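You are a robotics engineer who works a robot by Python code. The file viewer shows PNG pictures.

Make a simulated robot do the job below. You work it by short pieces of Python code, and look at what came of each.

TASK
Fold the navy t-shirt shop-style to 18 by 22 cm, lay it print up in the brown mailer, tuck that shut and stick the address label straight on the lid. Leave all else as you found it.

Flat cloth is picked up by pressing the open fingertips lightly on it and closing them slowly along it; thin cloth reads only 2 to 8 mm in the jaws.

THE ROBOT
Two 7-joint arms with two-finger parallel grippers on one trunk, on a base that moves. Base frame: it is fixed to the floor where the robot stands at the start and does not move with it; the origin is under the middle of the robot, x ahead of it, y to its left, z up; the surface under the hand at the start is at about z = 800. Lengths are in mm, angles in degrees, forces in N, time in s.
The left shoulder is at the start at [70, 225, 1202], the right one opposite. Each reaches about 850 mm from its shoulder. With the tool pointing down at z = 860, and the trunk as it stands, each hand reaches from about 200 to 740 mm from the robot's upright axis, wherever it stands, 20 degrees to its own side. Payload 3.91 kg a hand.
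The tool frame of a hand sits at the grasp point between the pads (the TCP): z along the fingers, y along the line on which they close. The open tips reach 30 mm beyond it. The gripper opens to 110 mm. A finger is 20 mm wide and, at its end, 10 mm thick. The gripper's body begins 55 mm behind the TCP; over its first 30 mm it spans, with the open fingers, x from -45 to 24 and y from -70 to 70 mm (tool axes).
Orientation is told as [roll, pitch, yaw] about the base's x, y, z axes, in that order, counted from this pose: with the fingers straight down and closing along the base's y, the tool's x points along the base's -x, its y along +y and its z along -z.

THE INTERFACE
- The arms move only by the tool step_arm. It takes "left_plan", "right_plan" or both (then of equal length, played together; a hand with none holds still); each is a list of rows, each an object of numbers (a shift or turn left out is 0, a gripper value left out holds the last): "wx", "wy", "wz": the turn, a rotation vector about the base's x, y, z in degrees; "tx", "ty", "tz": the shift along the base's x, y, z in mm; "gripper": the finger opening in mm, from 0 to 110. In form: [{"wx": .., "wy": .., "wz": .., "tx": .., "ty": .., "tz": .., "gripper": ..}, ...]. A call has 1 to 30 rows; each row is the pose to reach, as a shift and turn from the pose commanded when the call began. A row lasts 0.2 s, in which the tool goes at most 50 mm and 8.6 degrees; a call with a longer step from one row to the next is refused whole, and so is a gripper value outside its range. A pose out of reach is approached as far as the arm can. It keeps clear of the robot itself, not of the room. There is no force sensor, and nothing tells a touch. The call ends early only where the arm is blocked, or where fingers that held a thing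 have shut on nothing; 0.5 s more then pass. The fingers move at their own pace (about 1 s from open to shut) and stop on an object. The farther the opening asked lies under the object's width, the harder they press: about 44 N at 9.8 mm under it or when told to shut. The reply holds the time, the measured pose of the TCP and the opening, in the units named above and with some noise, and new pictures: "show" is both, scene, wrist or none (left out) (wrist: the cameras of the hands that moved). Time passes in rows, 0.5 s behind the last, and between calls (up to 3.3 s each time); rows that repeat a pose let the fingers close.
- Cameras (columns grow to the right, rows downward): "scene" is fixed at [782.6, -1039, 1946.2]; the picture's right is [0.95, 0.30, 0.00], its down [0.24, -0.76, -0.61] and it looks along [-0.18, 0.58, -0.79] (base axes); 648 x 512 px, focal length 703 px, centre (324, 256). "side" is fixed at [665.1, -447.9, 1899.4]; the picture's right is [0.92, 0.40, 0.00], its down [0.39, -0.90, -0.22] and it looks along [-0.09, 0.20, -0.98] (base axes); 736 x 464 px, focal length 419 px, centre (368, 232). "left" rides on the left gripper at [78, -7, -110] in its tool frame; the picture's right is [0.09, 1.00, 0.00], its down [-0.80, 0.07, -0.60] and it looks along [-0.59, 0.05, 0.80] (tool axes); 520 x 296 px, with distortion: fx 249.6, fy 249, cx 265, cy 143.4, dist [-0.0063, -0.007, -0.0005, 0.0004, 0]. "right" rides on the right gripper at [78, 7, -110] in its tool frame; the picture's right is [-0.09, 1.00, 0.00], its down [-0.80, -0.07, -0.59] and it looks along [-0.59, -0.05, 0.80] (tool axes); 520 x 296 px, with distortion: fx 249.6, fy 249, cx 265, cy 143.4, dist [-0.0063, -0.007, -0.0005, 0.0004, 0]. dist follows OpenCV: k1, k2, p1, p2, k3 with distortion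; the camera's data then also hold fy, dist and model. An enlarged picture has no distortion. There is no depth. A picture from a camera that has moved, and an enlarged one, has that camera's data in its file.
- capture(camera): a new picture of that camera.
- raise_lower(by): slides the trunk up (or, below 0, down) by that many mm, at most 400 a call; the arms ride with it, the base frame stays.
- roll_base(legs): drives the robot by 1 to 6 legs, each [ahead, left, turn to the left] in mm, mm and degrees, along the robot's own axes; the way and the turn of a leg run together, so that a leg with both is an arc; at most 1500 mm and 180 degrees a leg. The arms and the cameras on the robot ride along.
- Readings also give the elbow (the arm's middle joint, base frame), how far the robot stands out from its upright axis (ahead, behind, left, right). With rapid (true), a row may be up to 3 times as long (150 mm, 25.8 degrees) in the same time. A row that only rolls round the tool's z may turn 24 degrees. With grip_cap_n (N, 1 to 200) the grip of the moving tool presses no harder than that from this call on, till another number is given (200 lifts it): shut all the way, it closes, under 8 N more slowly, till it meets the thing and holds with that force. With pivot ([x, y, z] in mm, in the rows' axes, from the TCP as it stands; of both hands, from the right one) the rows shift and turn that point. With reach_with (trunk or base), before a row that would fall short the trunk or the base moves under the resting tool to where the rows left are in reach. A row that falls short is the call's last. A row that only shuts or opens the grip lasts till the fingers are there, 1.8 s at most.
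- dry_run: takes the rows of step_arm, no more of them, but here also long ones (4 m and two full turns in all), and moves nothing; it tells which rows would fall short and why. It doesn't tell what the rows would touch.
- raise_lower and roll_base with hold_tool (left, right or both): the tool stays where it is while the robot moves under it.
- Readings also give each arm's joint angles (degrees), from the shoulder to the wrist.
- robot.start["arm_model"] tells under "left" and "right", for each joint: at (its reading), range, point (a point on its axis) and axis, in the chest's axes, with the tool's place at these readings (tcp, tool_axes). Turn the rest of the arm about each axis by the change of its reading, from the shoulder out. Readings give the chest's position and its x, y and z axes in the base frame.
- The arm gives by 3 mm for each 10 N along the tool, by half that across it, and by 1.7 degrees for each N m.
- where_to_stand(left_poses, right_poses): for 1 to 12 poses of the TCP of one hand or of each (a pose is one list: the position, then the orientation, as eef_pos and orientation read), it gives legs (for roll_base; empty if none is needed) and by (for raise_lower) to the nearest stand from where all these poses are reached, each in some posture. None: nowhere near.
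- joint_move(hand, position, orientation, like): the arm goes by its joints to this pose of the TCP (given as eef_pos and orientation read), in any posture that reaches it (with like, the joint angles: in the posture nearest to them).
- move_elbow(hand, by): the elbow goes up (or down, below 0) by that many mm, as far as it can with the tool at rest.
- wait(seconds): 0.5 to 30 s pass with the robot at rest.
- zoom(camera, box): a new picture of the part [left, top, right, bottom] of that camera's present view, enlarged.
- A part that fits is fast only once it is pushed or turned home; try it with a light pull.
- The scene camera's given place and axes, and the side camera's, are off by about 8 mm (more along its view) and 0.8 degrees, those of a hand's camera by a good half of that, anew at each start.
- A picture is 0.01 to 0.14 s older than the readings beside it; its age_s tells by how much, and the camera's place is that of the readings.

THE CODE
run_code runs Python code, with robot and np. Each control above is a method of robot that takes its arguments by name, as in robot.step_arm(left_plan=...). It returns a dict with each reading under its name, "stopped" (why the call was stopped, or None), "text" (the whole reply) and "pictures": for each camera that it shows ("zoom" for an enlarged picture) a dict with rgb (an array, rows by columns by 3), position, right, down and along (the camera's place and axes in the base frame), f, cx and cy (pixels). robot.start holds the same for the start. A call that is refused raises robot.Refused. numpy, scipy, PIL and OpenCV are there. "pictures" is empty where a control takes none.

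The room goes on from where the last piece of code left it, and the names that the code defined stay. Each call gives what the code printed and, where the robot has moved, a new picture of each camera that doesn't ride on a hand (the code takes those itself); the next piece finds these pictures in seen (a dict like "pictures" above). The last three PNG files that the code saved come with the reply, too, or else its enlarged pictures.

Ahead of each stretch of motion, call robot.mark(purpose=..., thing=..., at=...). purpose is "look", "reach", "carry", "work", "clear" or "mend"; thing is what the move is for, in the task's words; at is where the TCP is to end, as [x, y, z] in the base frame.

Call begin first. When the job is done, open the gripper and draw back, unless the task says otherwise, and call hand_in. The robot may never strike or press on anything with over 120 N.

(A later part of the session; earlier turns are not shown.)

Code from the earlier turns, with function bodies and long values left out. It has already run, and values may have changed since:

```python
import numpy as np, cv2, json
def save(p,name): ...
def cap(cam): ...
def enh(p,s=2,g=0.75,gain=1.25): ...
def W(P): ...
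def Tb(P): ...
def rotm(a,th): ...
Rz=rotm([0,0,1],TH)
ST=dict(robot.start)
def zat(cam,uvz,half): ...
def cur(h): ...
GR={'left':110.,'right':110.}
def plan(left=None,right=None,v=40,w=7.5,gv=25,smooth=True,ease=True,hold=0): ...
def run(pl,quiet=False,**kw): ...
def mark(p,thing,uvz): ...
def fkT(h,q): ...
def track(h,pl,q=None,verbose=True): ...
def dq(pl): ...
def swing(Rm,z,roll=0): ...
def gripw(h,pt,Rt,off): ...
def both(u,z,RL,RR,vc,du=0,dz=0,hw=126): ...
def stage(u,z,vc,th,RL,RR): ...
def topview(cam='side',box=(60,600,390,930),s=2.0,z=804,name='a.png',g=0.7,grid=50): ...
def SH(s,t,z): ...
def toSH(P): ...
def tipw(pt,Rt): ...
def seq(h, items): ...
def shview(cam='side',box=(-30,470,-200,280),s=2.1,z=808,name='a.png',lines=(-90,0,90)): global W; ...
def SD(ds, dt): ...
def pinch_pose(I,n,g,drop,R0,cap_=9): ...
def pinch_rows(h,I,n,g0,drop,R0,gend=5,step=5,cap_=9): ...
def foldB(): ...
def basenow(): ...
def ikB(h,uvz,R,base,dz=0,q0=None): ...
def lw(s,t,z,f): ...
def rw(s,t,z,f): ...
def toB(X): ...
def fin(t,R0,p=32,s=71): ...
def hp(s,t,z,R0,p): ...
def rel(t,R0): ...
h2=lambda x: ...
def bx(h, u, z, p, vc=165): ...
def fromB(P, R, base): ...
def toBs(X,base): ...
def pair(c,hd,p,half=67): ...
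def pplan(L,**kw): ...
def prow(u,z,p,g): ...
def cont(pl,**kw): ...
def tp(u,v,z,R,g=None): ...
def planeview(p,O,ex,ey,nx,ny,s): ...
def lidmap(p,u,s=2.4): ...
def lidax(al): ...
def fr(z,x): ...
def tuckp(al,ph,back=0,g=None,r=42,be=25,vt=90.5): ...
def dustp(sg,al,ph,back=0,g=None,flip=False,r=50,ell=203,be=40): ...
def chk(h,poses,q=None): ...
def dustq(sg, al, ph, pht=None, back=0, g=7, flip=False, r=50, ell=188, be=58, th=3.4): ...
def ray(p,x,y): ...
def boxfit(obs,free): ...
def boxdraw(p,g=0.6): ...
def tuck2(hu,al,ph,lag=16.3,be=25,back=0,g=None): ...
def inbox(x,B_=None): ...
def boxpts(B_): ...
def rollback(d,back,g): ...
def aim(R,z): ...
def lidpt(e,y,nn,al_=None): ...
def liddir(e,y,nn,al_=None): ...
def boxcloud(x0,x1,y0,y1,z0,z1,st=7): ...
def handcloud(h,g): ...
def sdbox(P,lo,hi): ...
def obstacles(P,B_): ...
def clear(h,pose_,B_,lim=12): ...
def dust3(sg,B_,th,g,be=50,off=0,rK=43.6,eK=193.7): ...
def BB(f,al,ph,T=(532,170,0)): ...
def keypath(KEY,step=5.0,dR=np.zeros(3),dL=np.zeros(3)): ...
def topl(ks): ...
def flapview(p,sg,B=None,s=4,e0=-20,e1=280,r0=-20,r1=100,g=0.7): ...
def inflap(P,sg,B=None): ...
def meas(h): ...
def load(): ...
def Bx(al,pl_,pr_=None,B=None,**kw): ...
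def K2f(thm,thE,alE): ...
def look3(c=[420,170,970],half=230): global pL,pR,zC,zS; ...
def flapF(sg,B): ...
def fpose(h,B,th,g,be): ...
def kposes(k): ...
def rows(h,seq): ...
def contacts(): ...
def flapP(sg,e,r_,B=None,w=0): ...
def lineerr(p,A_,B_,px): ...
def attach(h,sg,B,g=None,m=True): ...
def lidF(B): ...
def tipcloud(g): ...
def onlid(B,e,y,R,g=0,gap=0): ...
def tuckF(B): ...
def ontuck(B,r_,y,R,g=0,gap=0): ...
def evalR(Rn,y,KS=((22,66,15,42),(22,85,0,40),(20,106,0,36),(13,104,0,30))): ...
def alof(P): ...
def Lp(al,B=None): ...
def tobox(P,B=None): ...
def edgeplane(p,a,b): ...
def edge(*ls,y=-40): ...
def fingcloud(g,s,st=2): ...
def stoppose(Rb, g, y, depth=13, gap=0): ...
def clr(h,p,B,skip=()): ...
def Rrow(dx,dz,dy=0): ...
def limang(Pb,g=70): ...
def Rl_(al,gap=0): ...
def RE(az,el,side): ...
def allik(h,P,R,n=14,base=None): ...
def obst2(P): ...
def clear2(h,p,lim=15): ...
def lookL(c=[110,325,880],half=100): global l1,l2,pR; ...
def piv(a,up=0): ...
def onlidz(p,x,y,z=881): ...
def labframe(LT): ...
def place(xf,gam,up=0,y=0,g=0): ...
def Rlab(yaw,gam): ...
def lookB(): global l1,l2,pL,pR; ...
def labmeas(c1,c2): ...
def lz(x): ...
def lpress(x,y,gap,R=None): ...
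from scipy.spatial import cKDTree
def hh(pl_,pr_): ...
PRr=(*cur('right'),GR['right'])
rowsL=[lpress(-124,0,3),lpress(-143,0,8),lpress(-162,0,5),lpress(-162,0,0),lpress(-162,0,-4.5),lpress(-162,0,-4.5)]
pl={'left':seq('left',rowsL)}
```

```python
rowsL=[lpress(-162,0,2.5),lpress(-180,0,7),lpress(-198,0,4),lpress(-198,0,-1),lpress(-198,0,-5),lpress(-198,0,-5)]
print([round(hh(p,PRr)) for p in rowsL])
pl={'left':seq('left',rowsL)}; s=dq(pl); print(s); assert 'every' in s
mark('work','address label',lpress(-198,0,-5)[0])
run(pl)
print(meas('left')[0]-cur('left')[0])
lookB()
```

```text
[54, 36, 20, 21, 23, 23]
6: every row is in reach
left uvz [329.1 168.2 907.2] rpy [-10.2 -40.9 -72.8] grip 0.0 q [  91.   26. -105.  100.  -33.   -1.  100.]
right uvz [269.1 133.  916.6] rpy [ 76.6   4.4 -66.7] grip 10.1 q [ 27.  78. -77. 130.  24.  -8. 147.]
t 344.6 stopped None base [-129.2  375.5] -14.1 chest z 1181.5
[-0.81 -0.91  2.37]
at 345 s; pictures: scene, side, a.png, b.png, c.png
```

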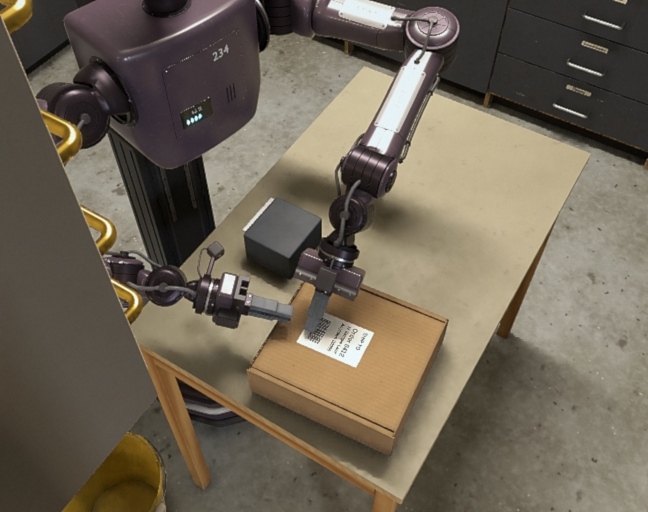

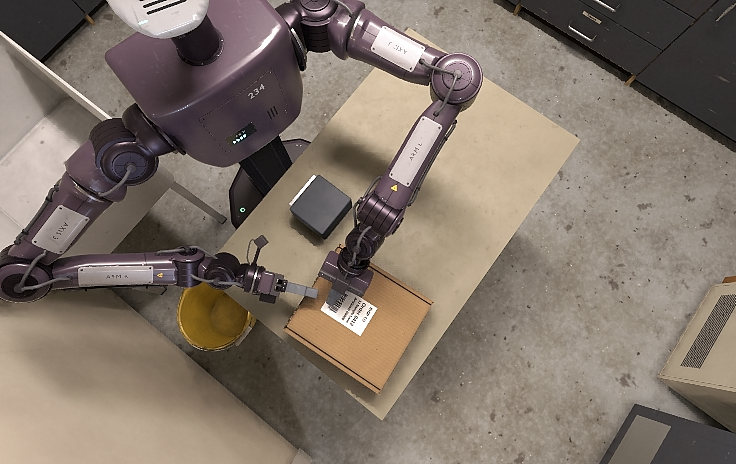

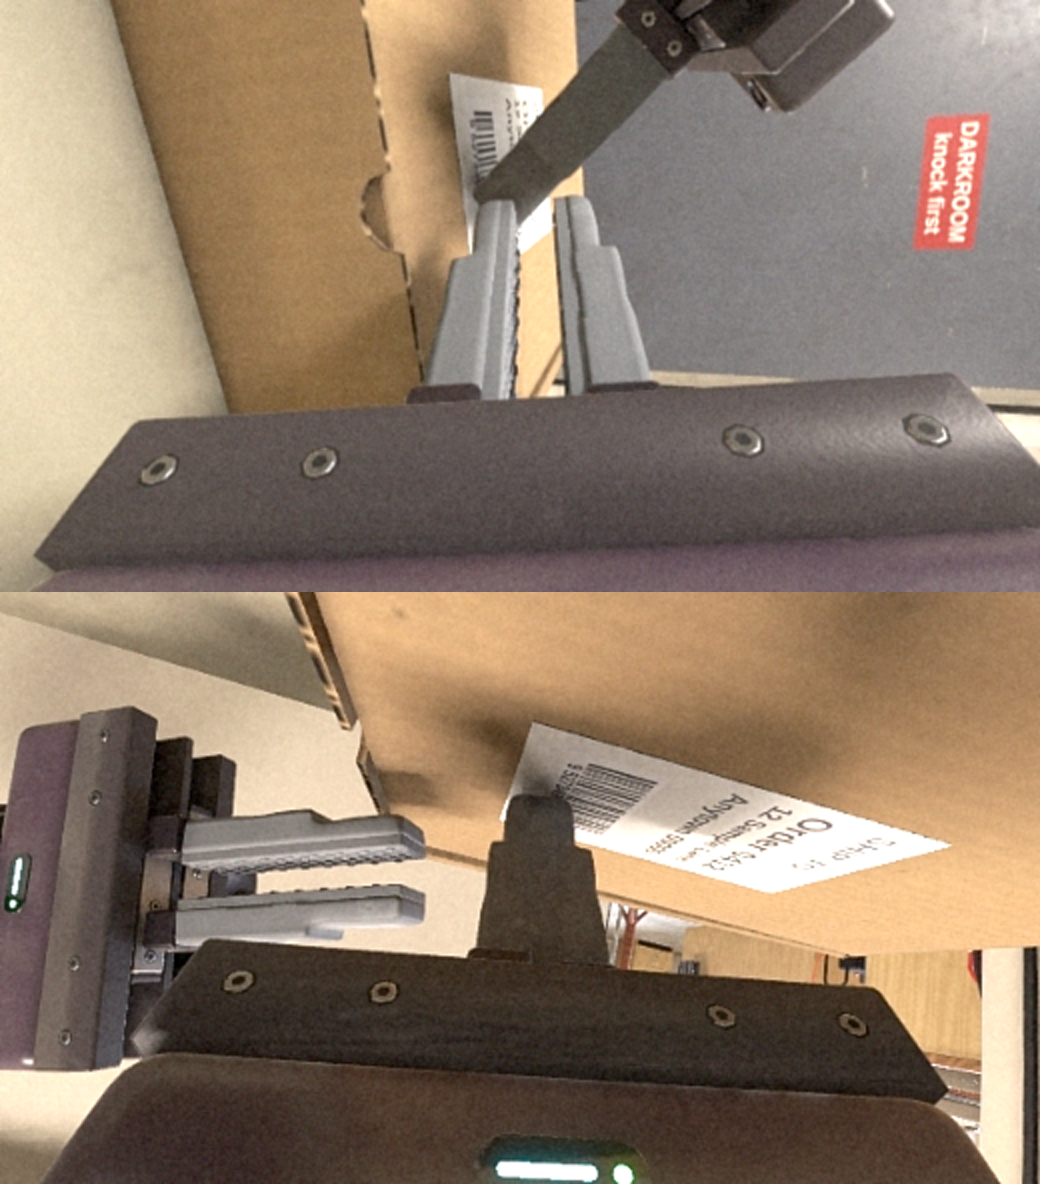

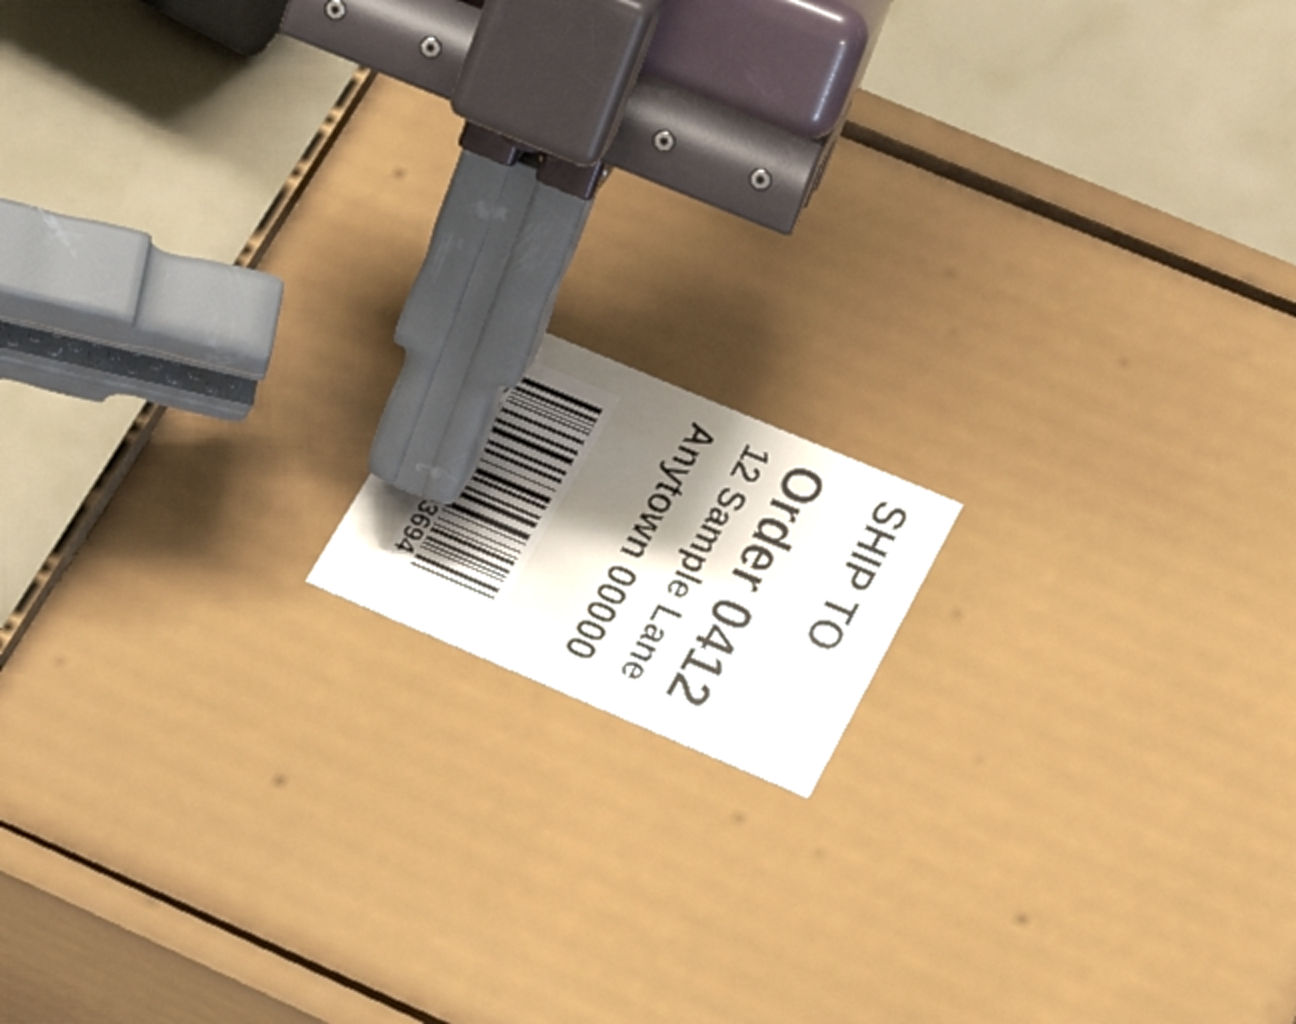

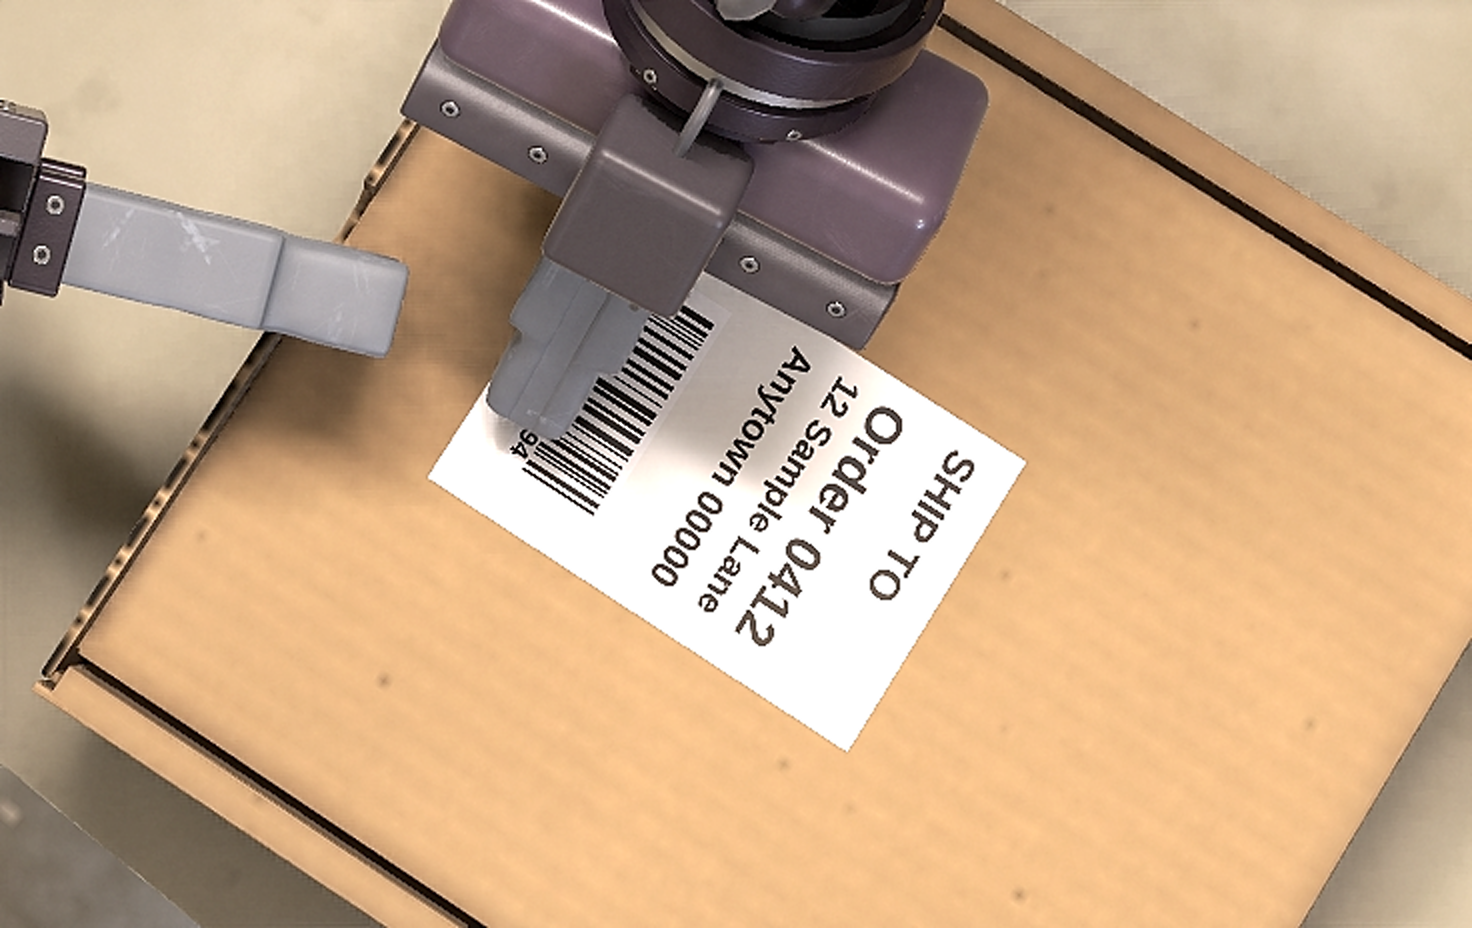

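```python
z1=robot.zoom(camera='left',box=[240,45,490,165])['pictures']['zoom']
z2=robot.zoom(camera='right',box=[190,20,310,140])['pictures']['zoom']
print(z1['rgb'].shape,z2['rgb'].shape)
save(enh(z1,2,1.0),'a.png'); save(enh(z2,2,1.0),'b.png')
```

```text
(295, 520, 3) (295, 520, 3)
at 345 s; pictures: a.png, b.png
```

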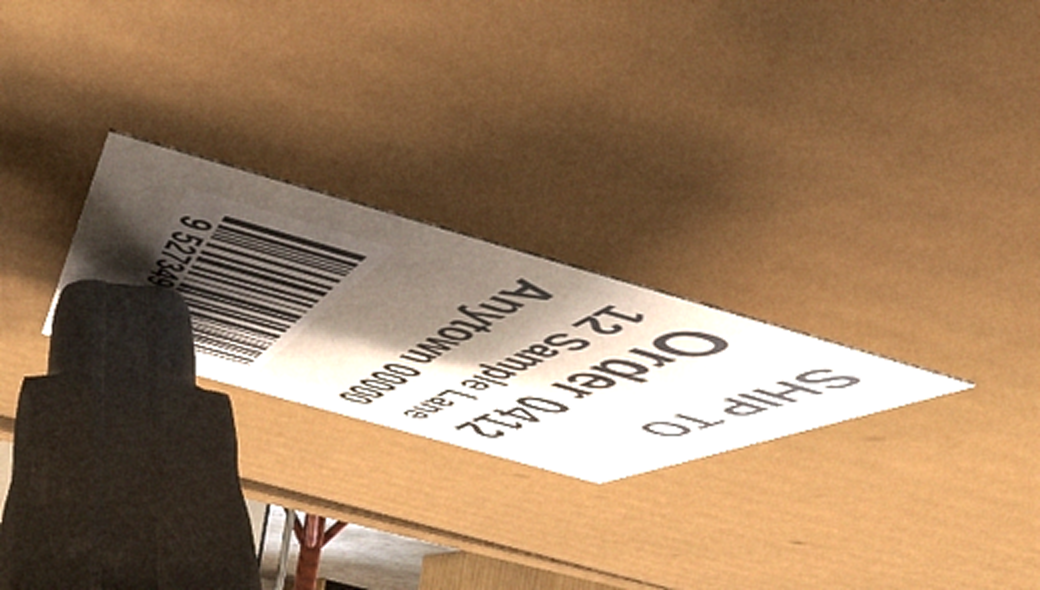

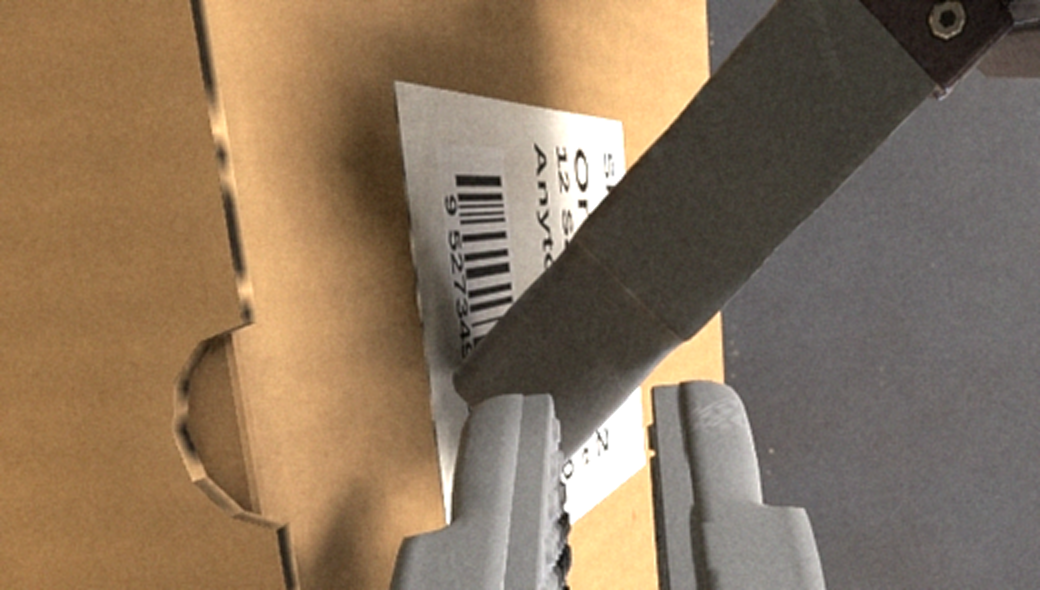

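```python
PL0,RL0=cur('left'); PR0,RR0=cur('right')
print(fkT('right',np.array(ST['right_joint angles']))[2].round(0) if hasattr(fkT('right',np.array(ST['right_joint angles']))[2],'round') else [x.round(0) for x in fkT('right',np.array(ST['right_joint angles']))[2]])
print({k:v for k,v in ST.items() if 'elbow' in k or 'stand' in k})
RRe=rotm([RR0[0,1]*0+RR0[0,0],RR0[1,0],0],0)@RR0 if False else RR0
for endR in ([205,95,985],[200,120,990],[190,110,960]):
    left=[(PL0+[0,3,22],RL0,0),(PL0+[12,50,70],RL0,20),(PL0+[25,150,115],RL0,80)]
    right=[(PR0+[-12,-5,8],RR0,10),((PR0+np.array(endR))/2+[-5,0,0],RR0,25),(np.array(endR,float),RR0,70)]
    pl=plan(left=left,right=right,v=35)
    print(endR,dq(pl)); track('right',pl)
    print([round(hh((Tb(a[0]),Rz.T@a[1],a[2]),(Tb(b[0]),Rz.T@b[1],b[2]))) for a,b in zip(pl['left'],pl['right'])])
    print([clear2('right',(Tb(b[0]),Rz.T@b[1],b[2]),25) for b in pl['right']])
track('left',pl)
print([clear2('left',(Tb(b[0]),Rz.T@b[1],b[2]),25) for b in pl['left']])
```

```text
[[ -98.  208. 1182.]
 [-115.  140. 1182.]
 [-128.   52. 1166.]
 [-145. -152. 1113.]
 [  34.   21.  973.]
 [  97.   59.  962.]
 [ 146.   81.  949.]]
{'left_elbow': [638.0, 29.0, 1180.0], 'right_elbow': [27.0, -615.0, 1113.0], 'stands out': [540.0, 260.0, 410.0, 590.0]}
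[205, 95, 985] 8: every row is in reach
0 [ 27.  80. -77. 131.  24.  -8. 148.] 0 [-150. -153. 1122.]
1 [ 27.  85. -77. 134.  25.  -7. 149.] 0 [-162. -155. 1142.]
2 [ 26.  89. -77. 137.  26.  -6. 150.] 0 [-172. -155. 1161.]
3 [ 26.  93. -77. 139.  26.  -4. 151.] 0 [-181. -154. 1180.]
4 [ 26.  96. -77. 141.  27.  -3. 152.] 0 [-189. -151. 1196.]
5 [-15. 104. -41. 141.  38.  -2. 156.] 5 [-156. -153. 1238.]
6 [-51. 141. -27. 141.  79. -10. 165.] 0 [  19.  -96. 1313.]
7 [-51. 143. -28. 141.  81. -10. 165.] 2 [  26.  -90. 1315.]
[29, 47, 71, 94, 118, 145, 170, 180]
['fing-box:16', '', '', '', '', '', '', '']
[200, 120, 990] 8: right(row 7: joint 2, 4, 5 at its end (1 is at the shoulder); short by 5.0 
0 [ 27.  80. -77. 131.  24.  -8. 148.] 0 [-150. -153. 1123.]
1 [ 27.  84. -77. 135.  25.  -7. 148.] 0 [-161. -155. 1140.]
2 [ 26.  88. -77. 138.  26.  -7. 148.] 0 [-170. -155. 1156.]
3 [ 26.  91. -77. 141.  27.  -7. 149.] 0 [-178. -154. 1173.]
4 [  5.  94. -57. 141.  29.  -4. 150.] 9 [-177. -155. 1188.]
5 [-57. 143. -21. 141.  81. -14. 161.] 6 [  40.  -92. 1294.]
6 [-55. 142. -23. 141.  81. -11. 162.] 13 [  34.  -94. 1299.]
7 [-55. 142. -23. 141.  81. -10. 162.] 15 [  32.  -94. 1301.]
[30, 46, 67, 86, 106, 129, 151, 160]
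['fing-box:16', '', '', '', '', '', '', '']
[190, 110, 960] 8: every row is in reach
0 [ 27.  80. -77. 131.  24.  -8. 148.] 0 [-150. -153. 1122.]
1 [ 26.  84. -77. 134.  26.  -7. 148.] 0 [-161. -154. 1139.]
2 [ 25.  87. -78. 137.  28.  -5. 147.] 0 [-169. -155. 1154.]
3 [ 24.  91. -79. 139.  29.  -4. 147.] 0 [-177. -154. 1168.]
4 [ 23.  93. -80. 141.  31.  -3. 147.] 0 [-183. -153. 1182.]
5 [  6.  96. -65. 141.  34.  -1. 148.] 4 [-180. -153. 1198.]
6 [-57. 132. -22. 141.  75.  -9. 156.] 0 [  -1. -124. 1272.]
7 [-60. 137. -23. 141.  81.  -9. 157.] 1 [  23. -111. 1274.]
[29, 48, 73, 95, 116, 141, 164, 173]
['fing-box:17', 'fing-box:23', '', '', '', '', '', '']
0 [  92.   26. -105.  100.  -35.   -0.  101.] 0 [ 290.  622. 1187.]
1 [  95.   29. -103.  103.  -37.    2.  102.] 0 [ 287.  638. 1201.]
2 [  97.   34. -103.  105.  -39.    4.  102.] 0 [ 281.  660. 1211.]
3 [  99.   38. -102.  108.  -40.    7.  102.] 0 [ 272.  683. 1219.]
4 [ 101.   43. -102.  111.  -42.    9.  101.] 0 [ 260.  707. 1224.]
5 [ 103.   48. -102.  113.  -43.   12.   99.] 0 [ 247.  731. 1227.]
6 [ 105.   53. -102.  115.  -45.   14.   97.] 0 [ 234.  751. 1228.]
7 [ 105.   54. -101.  115.  -45.   15.   97.] 0 [ 228.  758. 1228.]
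['fing-box:9', '', '', '', '', '', '', '']
at 345 s; pictures: scene, side
```

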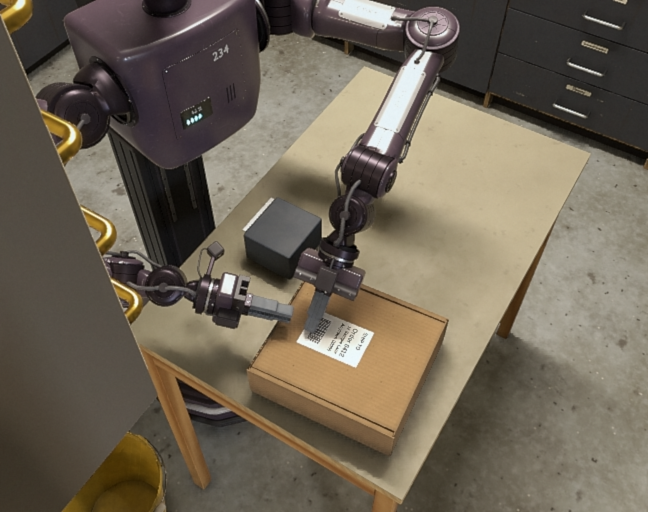

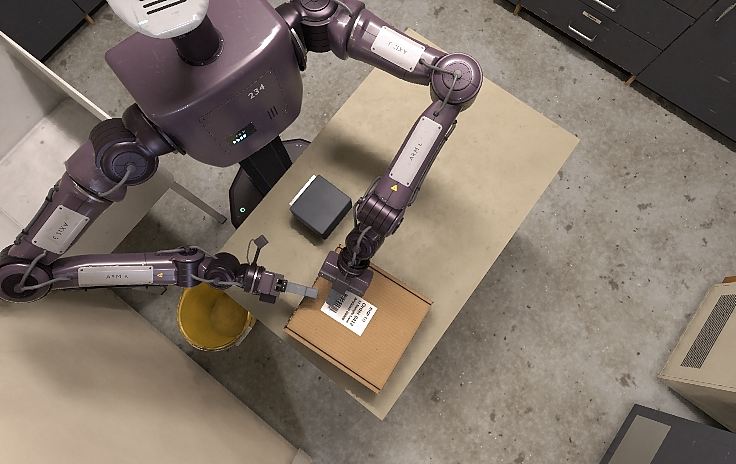

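```python
for endR in ([235,55,975],[225,45,965],[240,40,990]):
    left=[(PL0+[0,3,22],RL0,0),(PL0+[14,50,70],RL0,20),(PL0+[35,150,115],RL0,80)]
    right=[(PR0+[-8,-8,9],RR0,10),((PR0+np.array(endR))/2+[-3,0,2],RR0,25),(np.array(endR,float),RR0,75)]
    pl=plan(left=left,right=right,v=35)
    print(endR,dq(pl)); track('right',pl)
    print([round(hh((Tb(a[0]),Rz.T@a[1],a[2]),(Tb(b[0]),Rz.T@b[1],b[2]))) for a,b in zip(pl['left'],pl['right'])])
    print([clear2('right',(Tb(b[0]),Rz.T@b[1],b[2]),60) for b in pl['right']])
```

```text
[235, 55, 975] 8: every row is in reach
0 [ 27.  80. -76. 131.  24.  -8. 148.] 0 [-150. -153. 1122.]
1 [ 28.  85. -76. 133.  24.  -6. 151.] 0 [-161. -155. 1143.]
2 [ 28.  89. -75. 134.  23.  -4. 153.] 0 [-170. -155. 1161.]
3 [ 29.  92. -75. 134.  23.  -2. 155.] 0 [-179. -154. 1177.]
4 [ 29.  95. -75. 135.  23.   0. 157.] 0 [-186. -152. 1192.]
5 [ 29.  98. -74. 135.  23.   2. 159.] 0 [-193. -150. 1204.]
6 [ 30. 100. -74. 135.  24.   3. 160.] 0 [-198. -147. 1214.]
7 [ 30. 101. -74. 135.  24.   4. 161.] 0 [-200. -146. 1218.]
[28, 44, 72, 102, 135, 169, 199, 211]
['fing-box:17', 'fing-box:26', 'fing-box:34', 'fing-box:37', 'fing-box:39', 'fing-box:42', 'fing-box:45', 'fing-box:46']
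[225, 45, 965] 8: every row is in reach
0 [ 27.  80. -76. 131.  24.  -8. 148.] 0 [-150. -153. 1122.]
1 [ 27.  85. -76. 133.  24.  -5. 151.] 0 [-162. -155. 1144.]
2 [ 27.  89. -76. 133.  24.  -3. 153.] 0 [-172. -155. 1163.]
3 [ 28.  93. -76. 134.  25.  -0. 155.] 0 [-181. -154. 1181.]
4 [ 28.  96. -76. 134.  25.   2. 157.] 0 [-189. -152. 1196.]
5 [ 28.  99. -76. 134.  26.   4. 158.] 0 [-195. -149. 1209.]
6 [ 28. 101. -76. 134.  26.   6. 160.] 0 [-200. -146. 1219.]
7 [ 28. 102. -76. 134.  26.   7. 160.] 0 [-202. -145. 1223.]
[28, 47, 77, 110, 144, 180, 211, 223]
['fing-box:17', 'fing-box:25', 'fing-box:30', 'fing-box:33', 'fing-box:35', 'fing-box:39', 'fing-box:43', 'fing-box:45']
[240, 40, 990] 8: every row is in reach
0 [ 27.  80. -76. 131.  24.  -8. 148.] 0 [-150. -153. 1122.]
1 [ 28.  85. -76. 133.  23.  -6. 151.] 0 [-162. -155. 1145.]
2 [ 29.  90. -75. 134.  22.  -3. 155.] 0 [-173. -155. 1167.]
3 [ 30.  94. -74. 134.  22.  -1. 158.] 0 [-183. -153. 1186.]
4 [ 30.  97. -73. 135.  22.   1. 160.] 0 [-192. -150. 1201.]
5 [ 31. 100. -73. 135.  22.   3. 162.] 0 [-199. -147. 1215.]
6 [ 31. 103. -73. 135.  22.   5. 164.] 0 [-205. -144. 1225.]
7 [ 32. 104. -72. 135.  22.   6. 165.] 0 [-207. -143. 1229.]
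[28, 45, 76, 109, 144, 181, 213, 226]
['fing-box:17', 'fing-box:28', 'fing-box:39', 'fing-box:46', 'fing-box:49', 'fing-box:53', 'fing-box:57', 'fing-box:58']
at 345 s; pictures: scene, side
```

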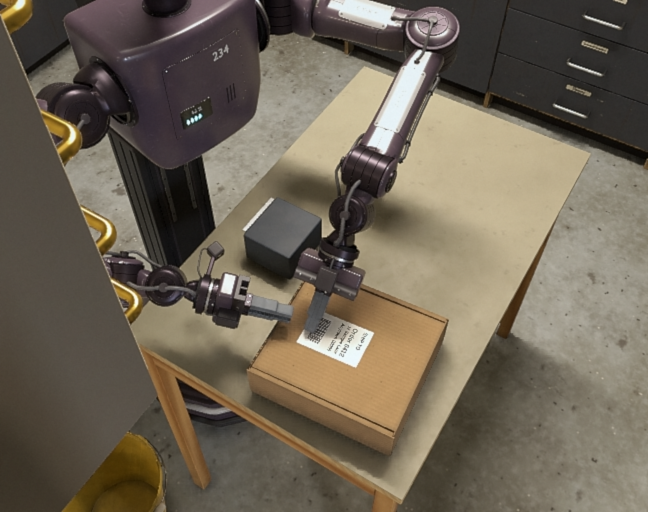

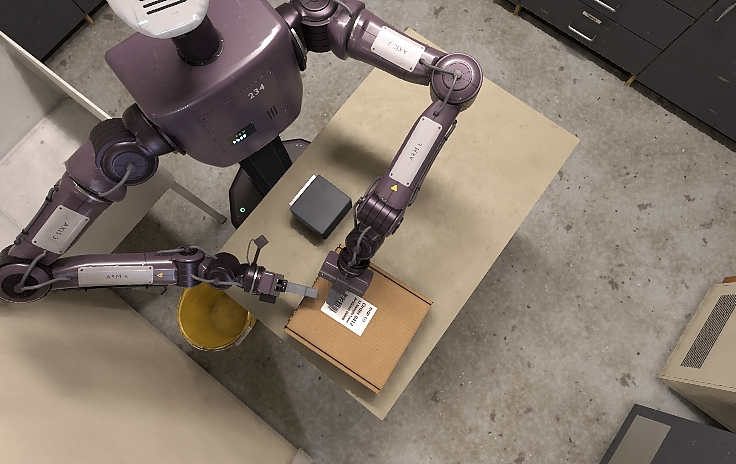

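```python
rowsL=[lpress(-198,0,2.5),lpress(-178,0,8),lpress(-142,1,9),lpress(-122,2,4),lpress(-122,2,-1),lpress(-122,2,-5),lpress(-122,2,-5)]
pl={'left':seq('left',rowsL)}; s=dq(pl); print(s); assert 'every' in s
mark('work','address label',lpress(-122,2,-5)[0])
run(pl)
print(meas('left')[0]-cur('left')[0])
lookB()
z1=robot.zoom(camera='left',box=[95,5,365,150])['pictures']['zoom']
z2=robot.zoom(camera='right',box=[190,20,310,140])['pictures']['zoom']
save(np.vstack([enh(z1,2,1.0),enh(z2,2,1.0)]),'a.png')
```

```text
7: every row is in reach
!! left off by [ 0.1 -0.3  3.3] 0.9
left uvz [405.6 177.4 908.5] rpy [-10.1 -41.1 -72.9] grip 0.0 q [  91.   25. -106.   86.  -33.   10.   93.]
right uvz [269.2 133.3 916.5] rpy [ 76.6   4.4 -66.7] grip 10.1 q [ 27.  78. -77. 130.  24.  -8. 147.]
t 346.1 stopped None base [-129.2  375.6] -14.1 chest z 1181.5
[ 0.12 -0.35  3.33]
at 346 s; pictures: scene, side, b.png, c.png, a.png
```

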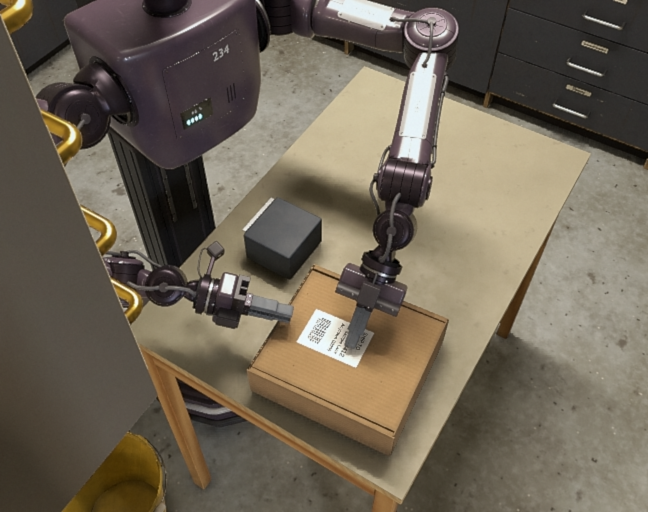

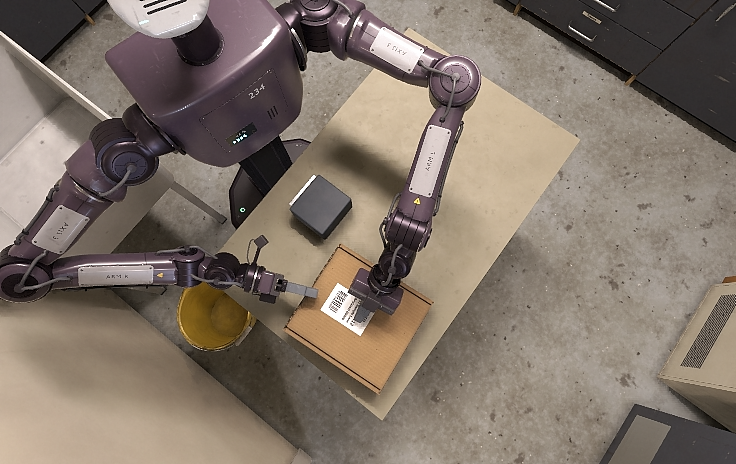

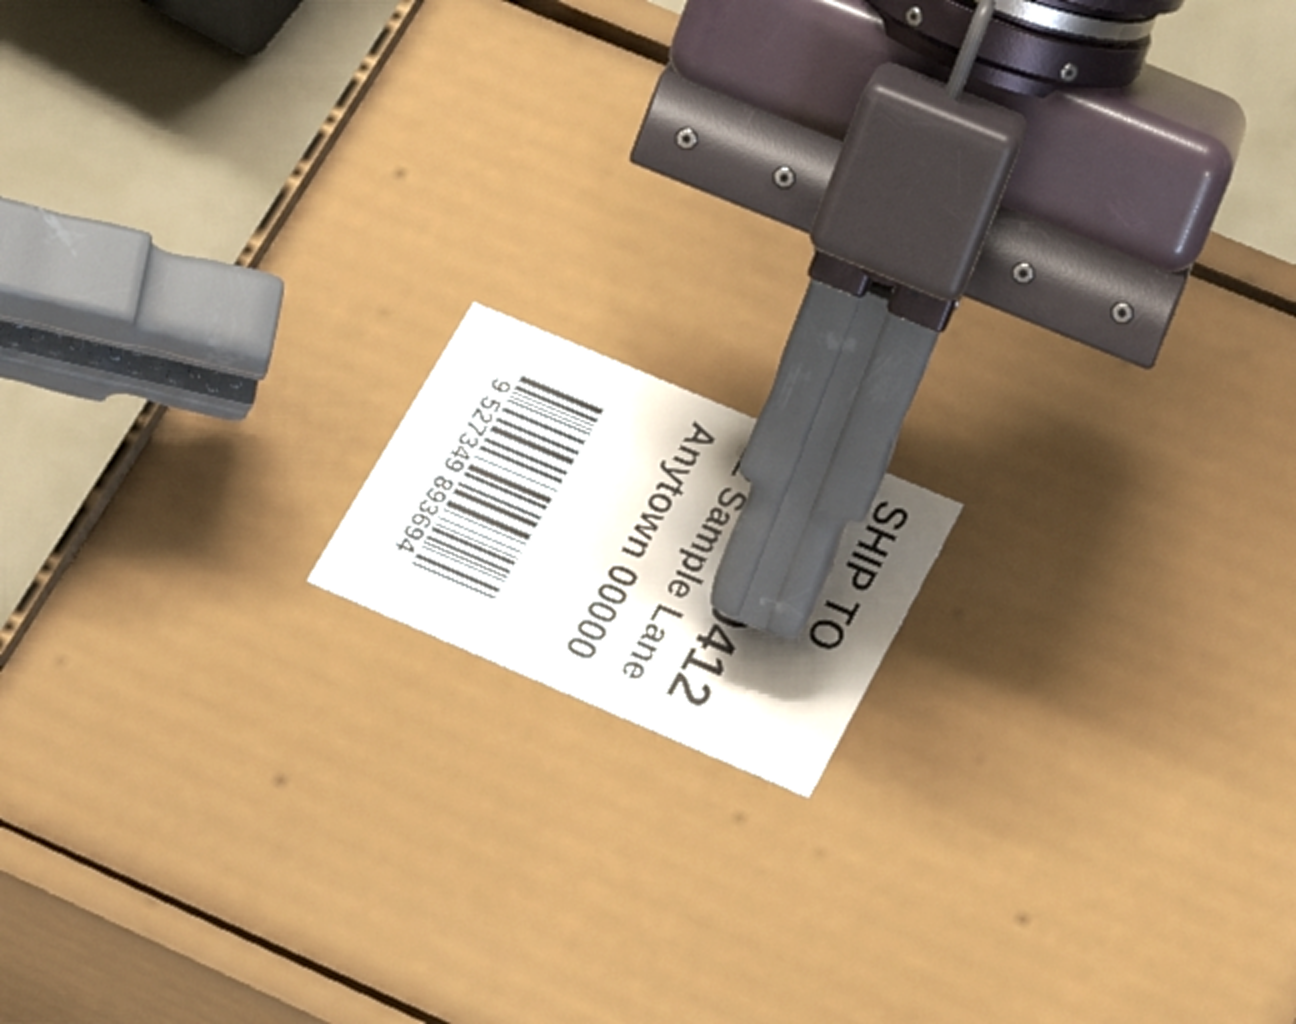

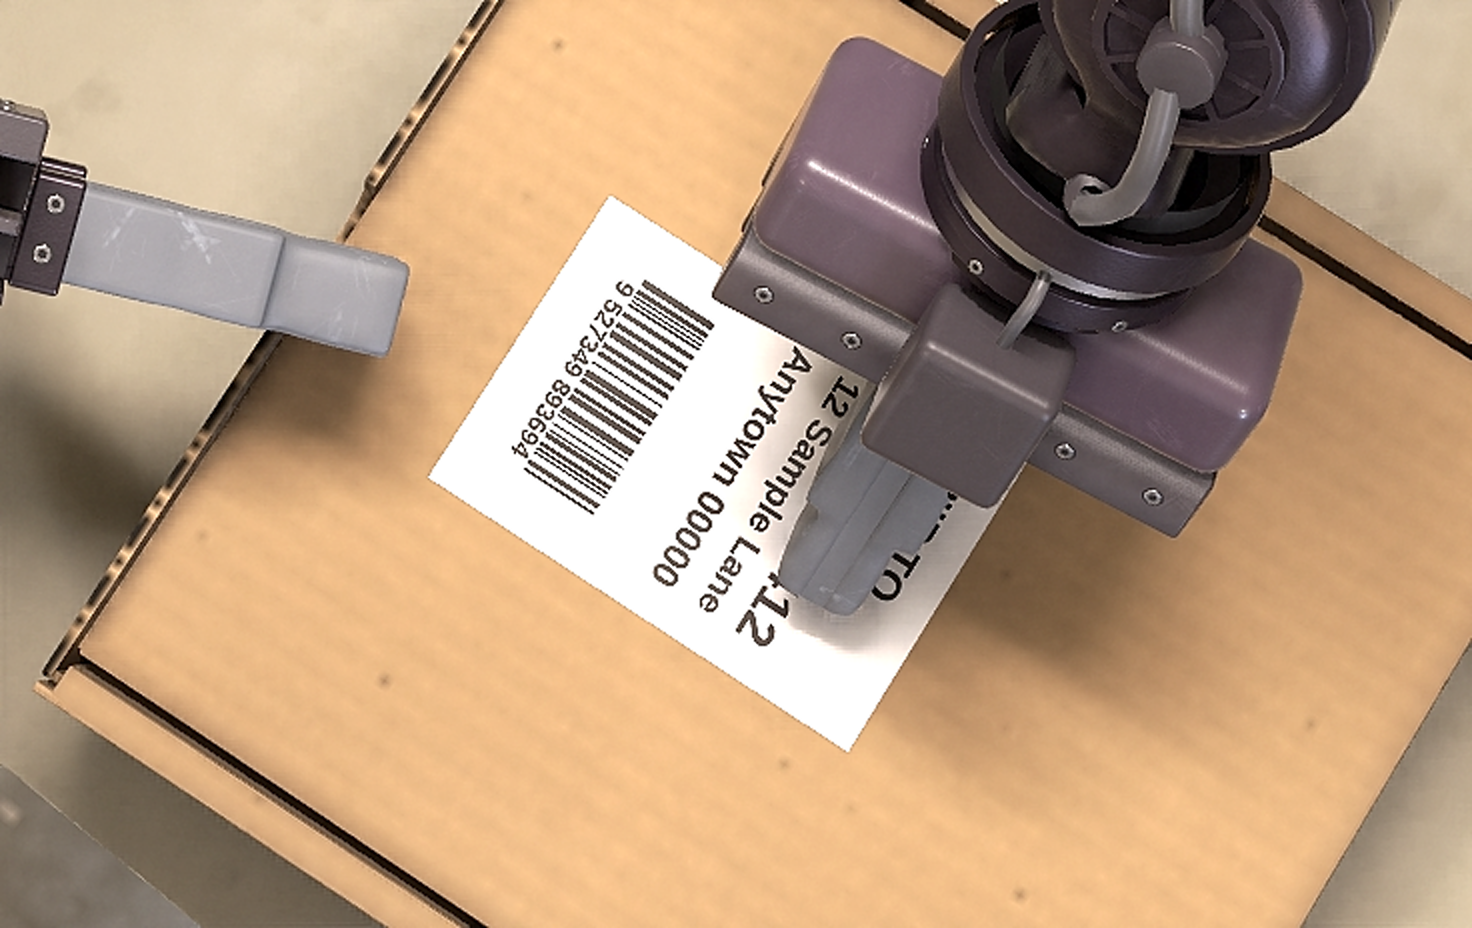

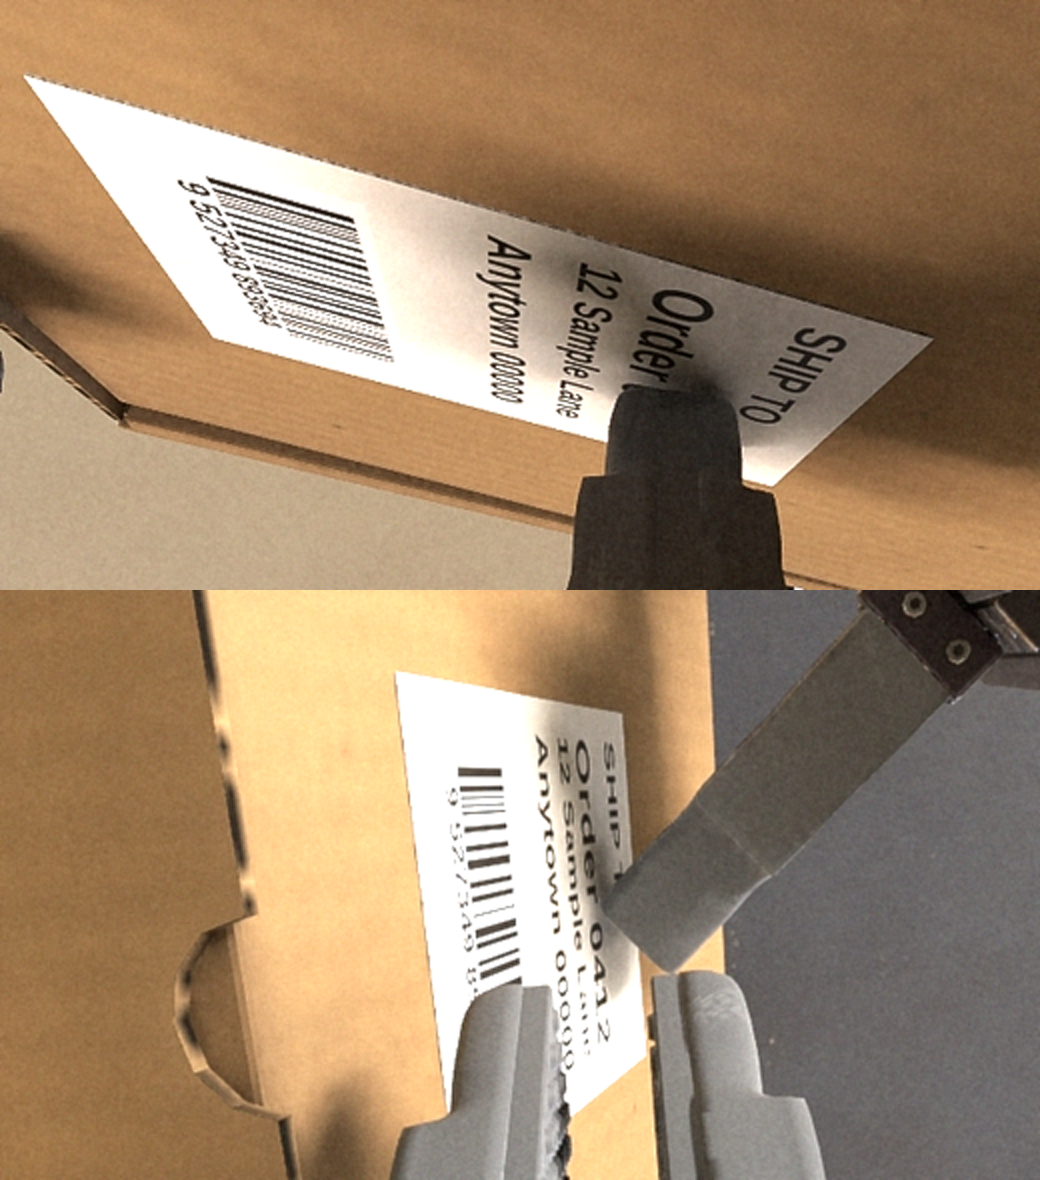

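```python
PL0,RL0=cur('left'); PR0,RR0=cur('right'); endR=np.array([228,45,980.])
left=[(PL0+[0,3,24],RL0,0),(PL0+[-5,55,72],RL0,25),(PL0+[-20,170,115],RL0,80)]
right=[(PR0+[-8,-8,9],RR0,10),((PR0+endR)/2+[-3,0,2],RR0,25),(endR,RR0,75)]
pl=plan(left=left,right=right,v=35); s=dq(pl); print(s); assert 'every' in s
o=track('right',pl,verbose=False); print(o[-1]); o=track('left',pl,verbose=False); print(o[-1])
print([clear2('left',(Tb(b[0]),Rz.T@b[1],b[2]),25) for b in pl['left']])
mark('clear','brown mailer',left[-1][0])
run(pl)
l1=zat('scene',[400,165,870],230); l2=zat('side',[400,165,870],230)
save(enh(l1,2,0.9),'b.png'); save(enh(l2,2,0.9),'c.png')
pR=cap('right'); pL=cap('left'); save(np.vstack([enh(pR,2,0.8),enh(pL,2,0.8)]),'a.png')
```

```text
8: every row is in reach
(array([ 29.54, 104.02, -74.54, 135.55,  24.7 ,   6.47, 162.29]), np.float64(0.0740466583969895))
(array([ 106.69,   56.72, -103.67,  110.55,  -46.02,   20.03,   91.27]), np.float64(0.25667824573625797))
['fing-box:10', '', '', '', '', '', '', '']
left uvz [ 386.   347.7 1019.7] rpy [-10.  -40.6 -72.8] grip 80.3 q [ 106.   58. -102.  111.  -47.   20.   91.]
right uvz [229.7  44.3 981.2] rpy [ 76.2   4.6 -66.7] grip 75.2 q [ 29. 105. -74. 136.  25.   7. 163.]
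t 348.2 stopped None base [-129.2  375.5] -14.1 chest z 1180.6
at 348 s; pictures: scene, side, b.png, c.png, a.png
```

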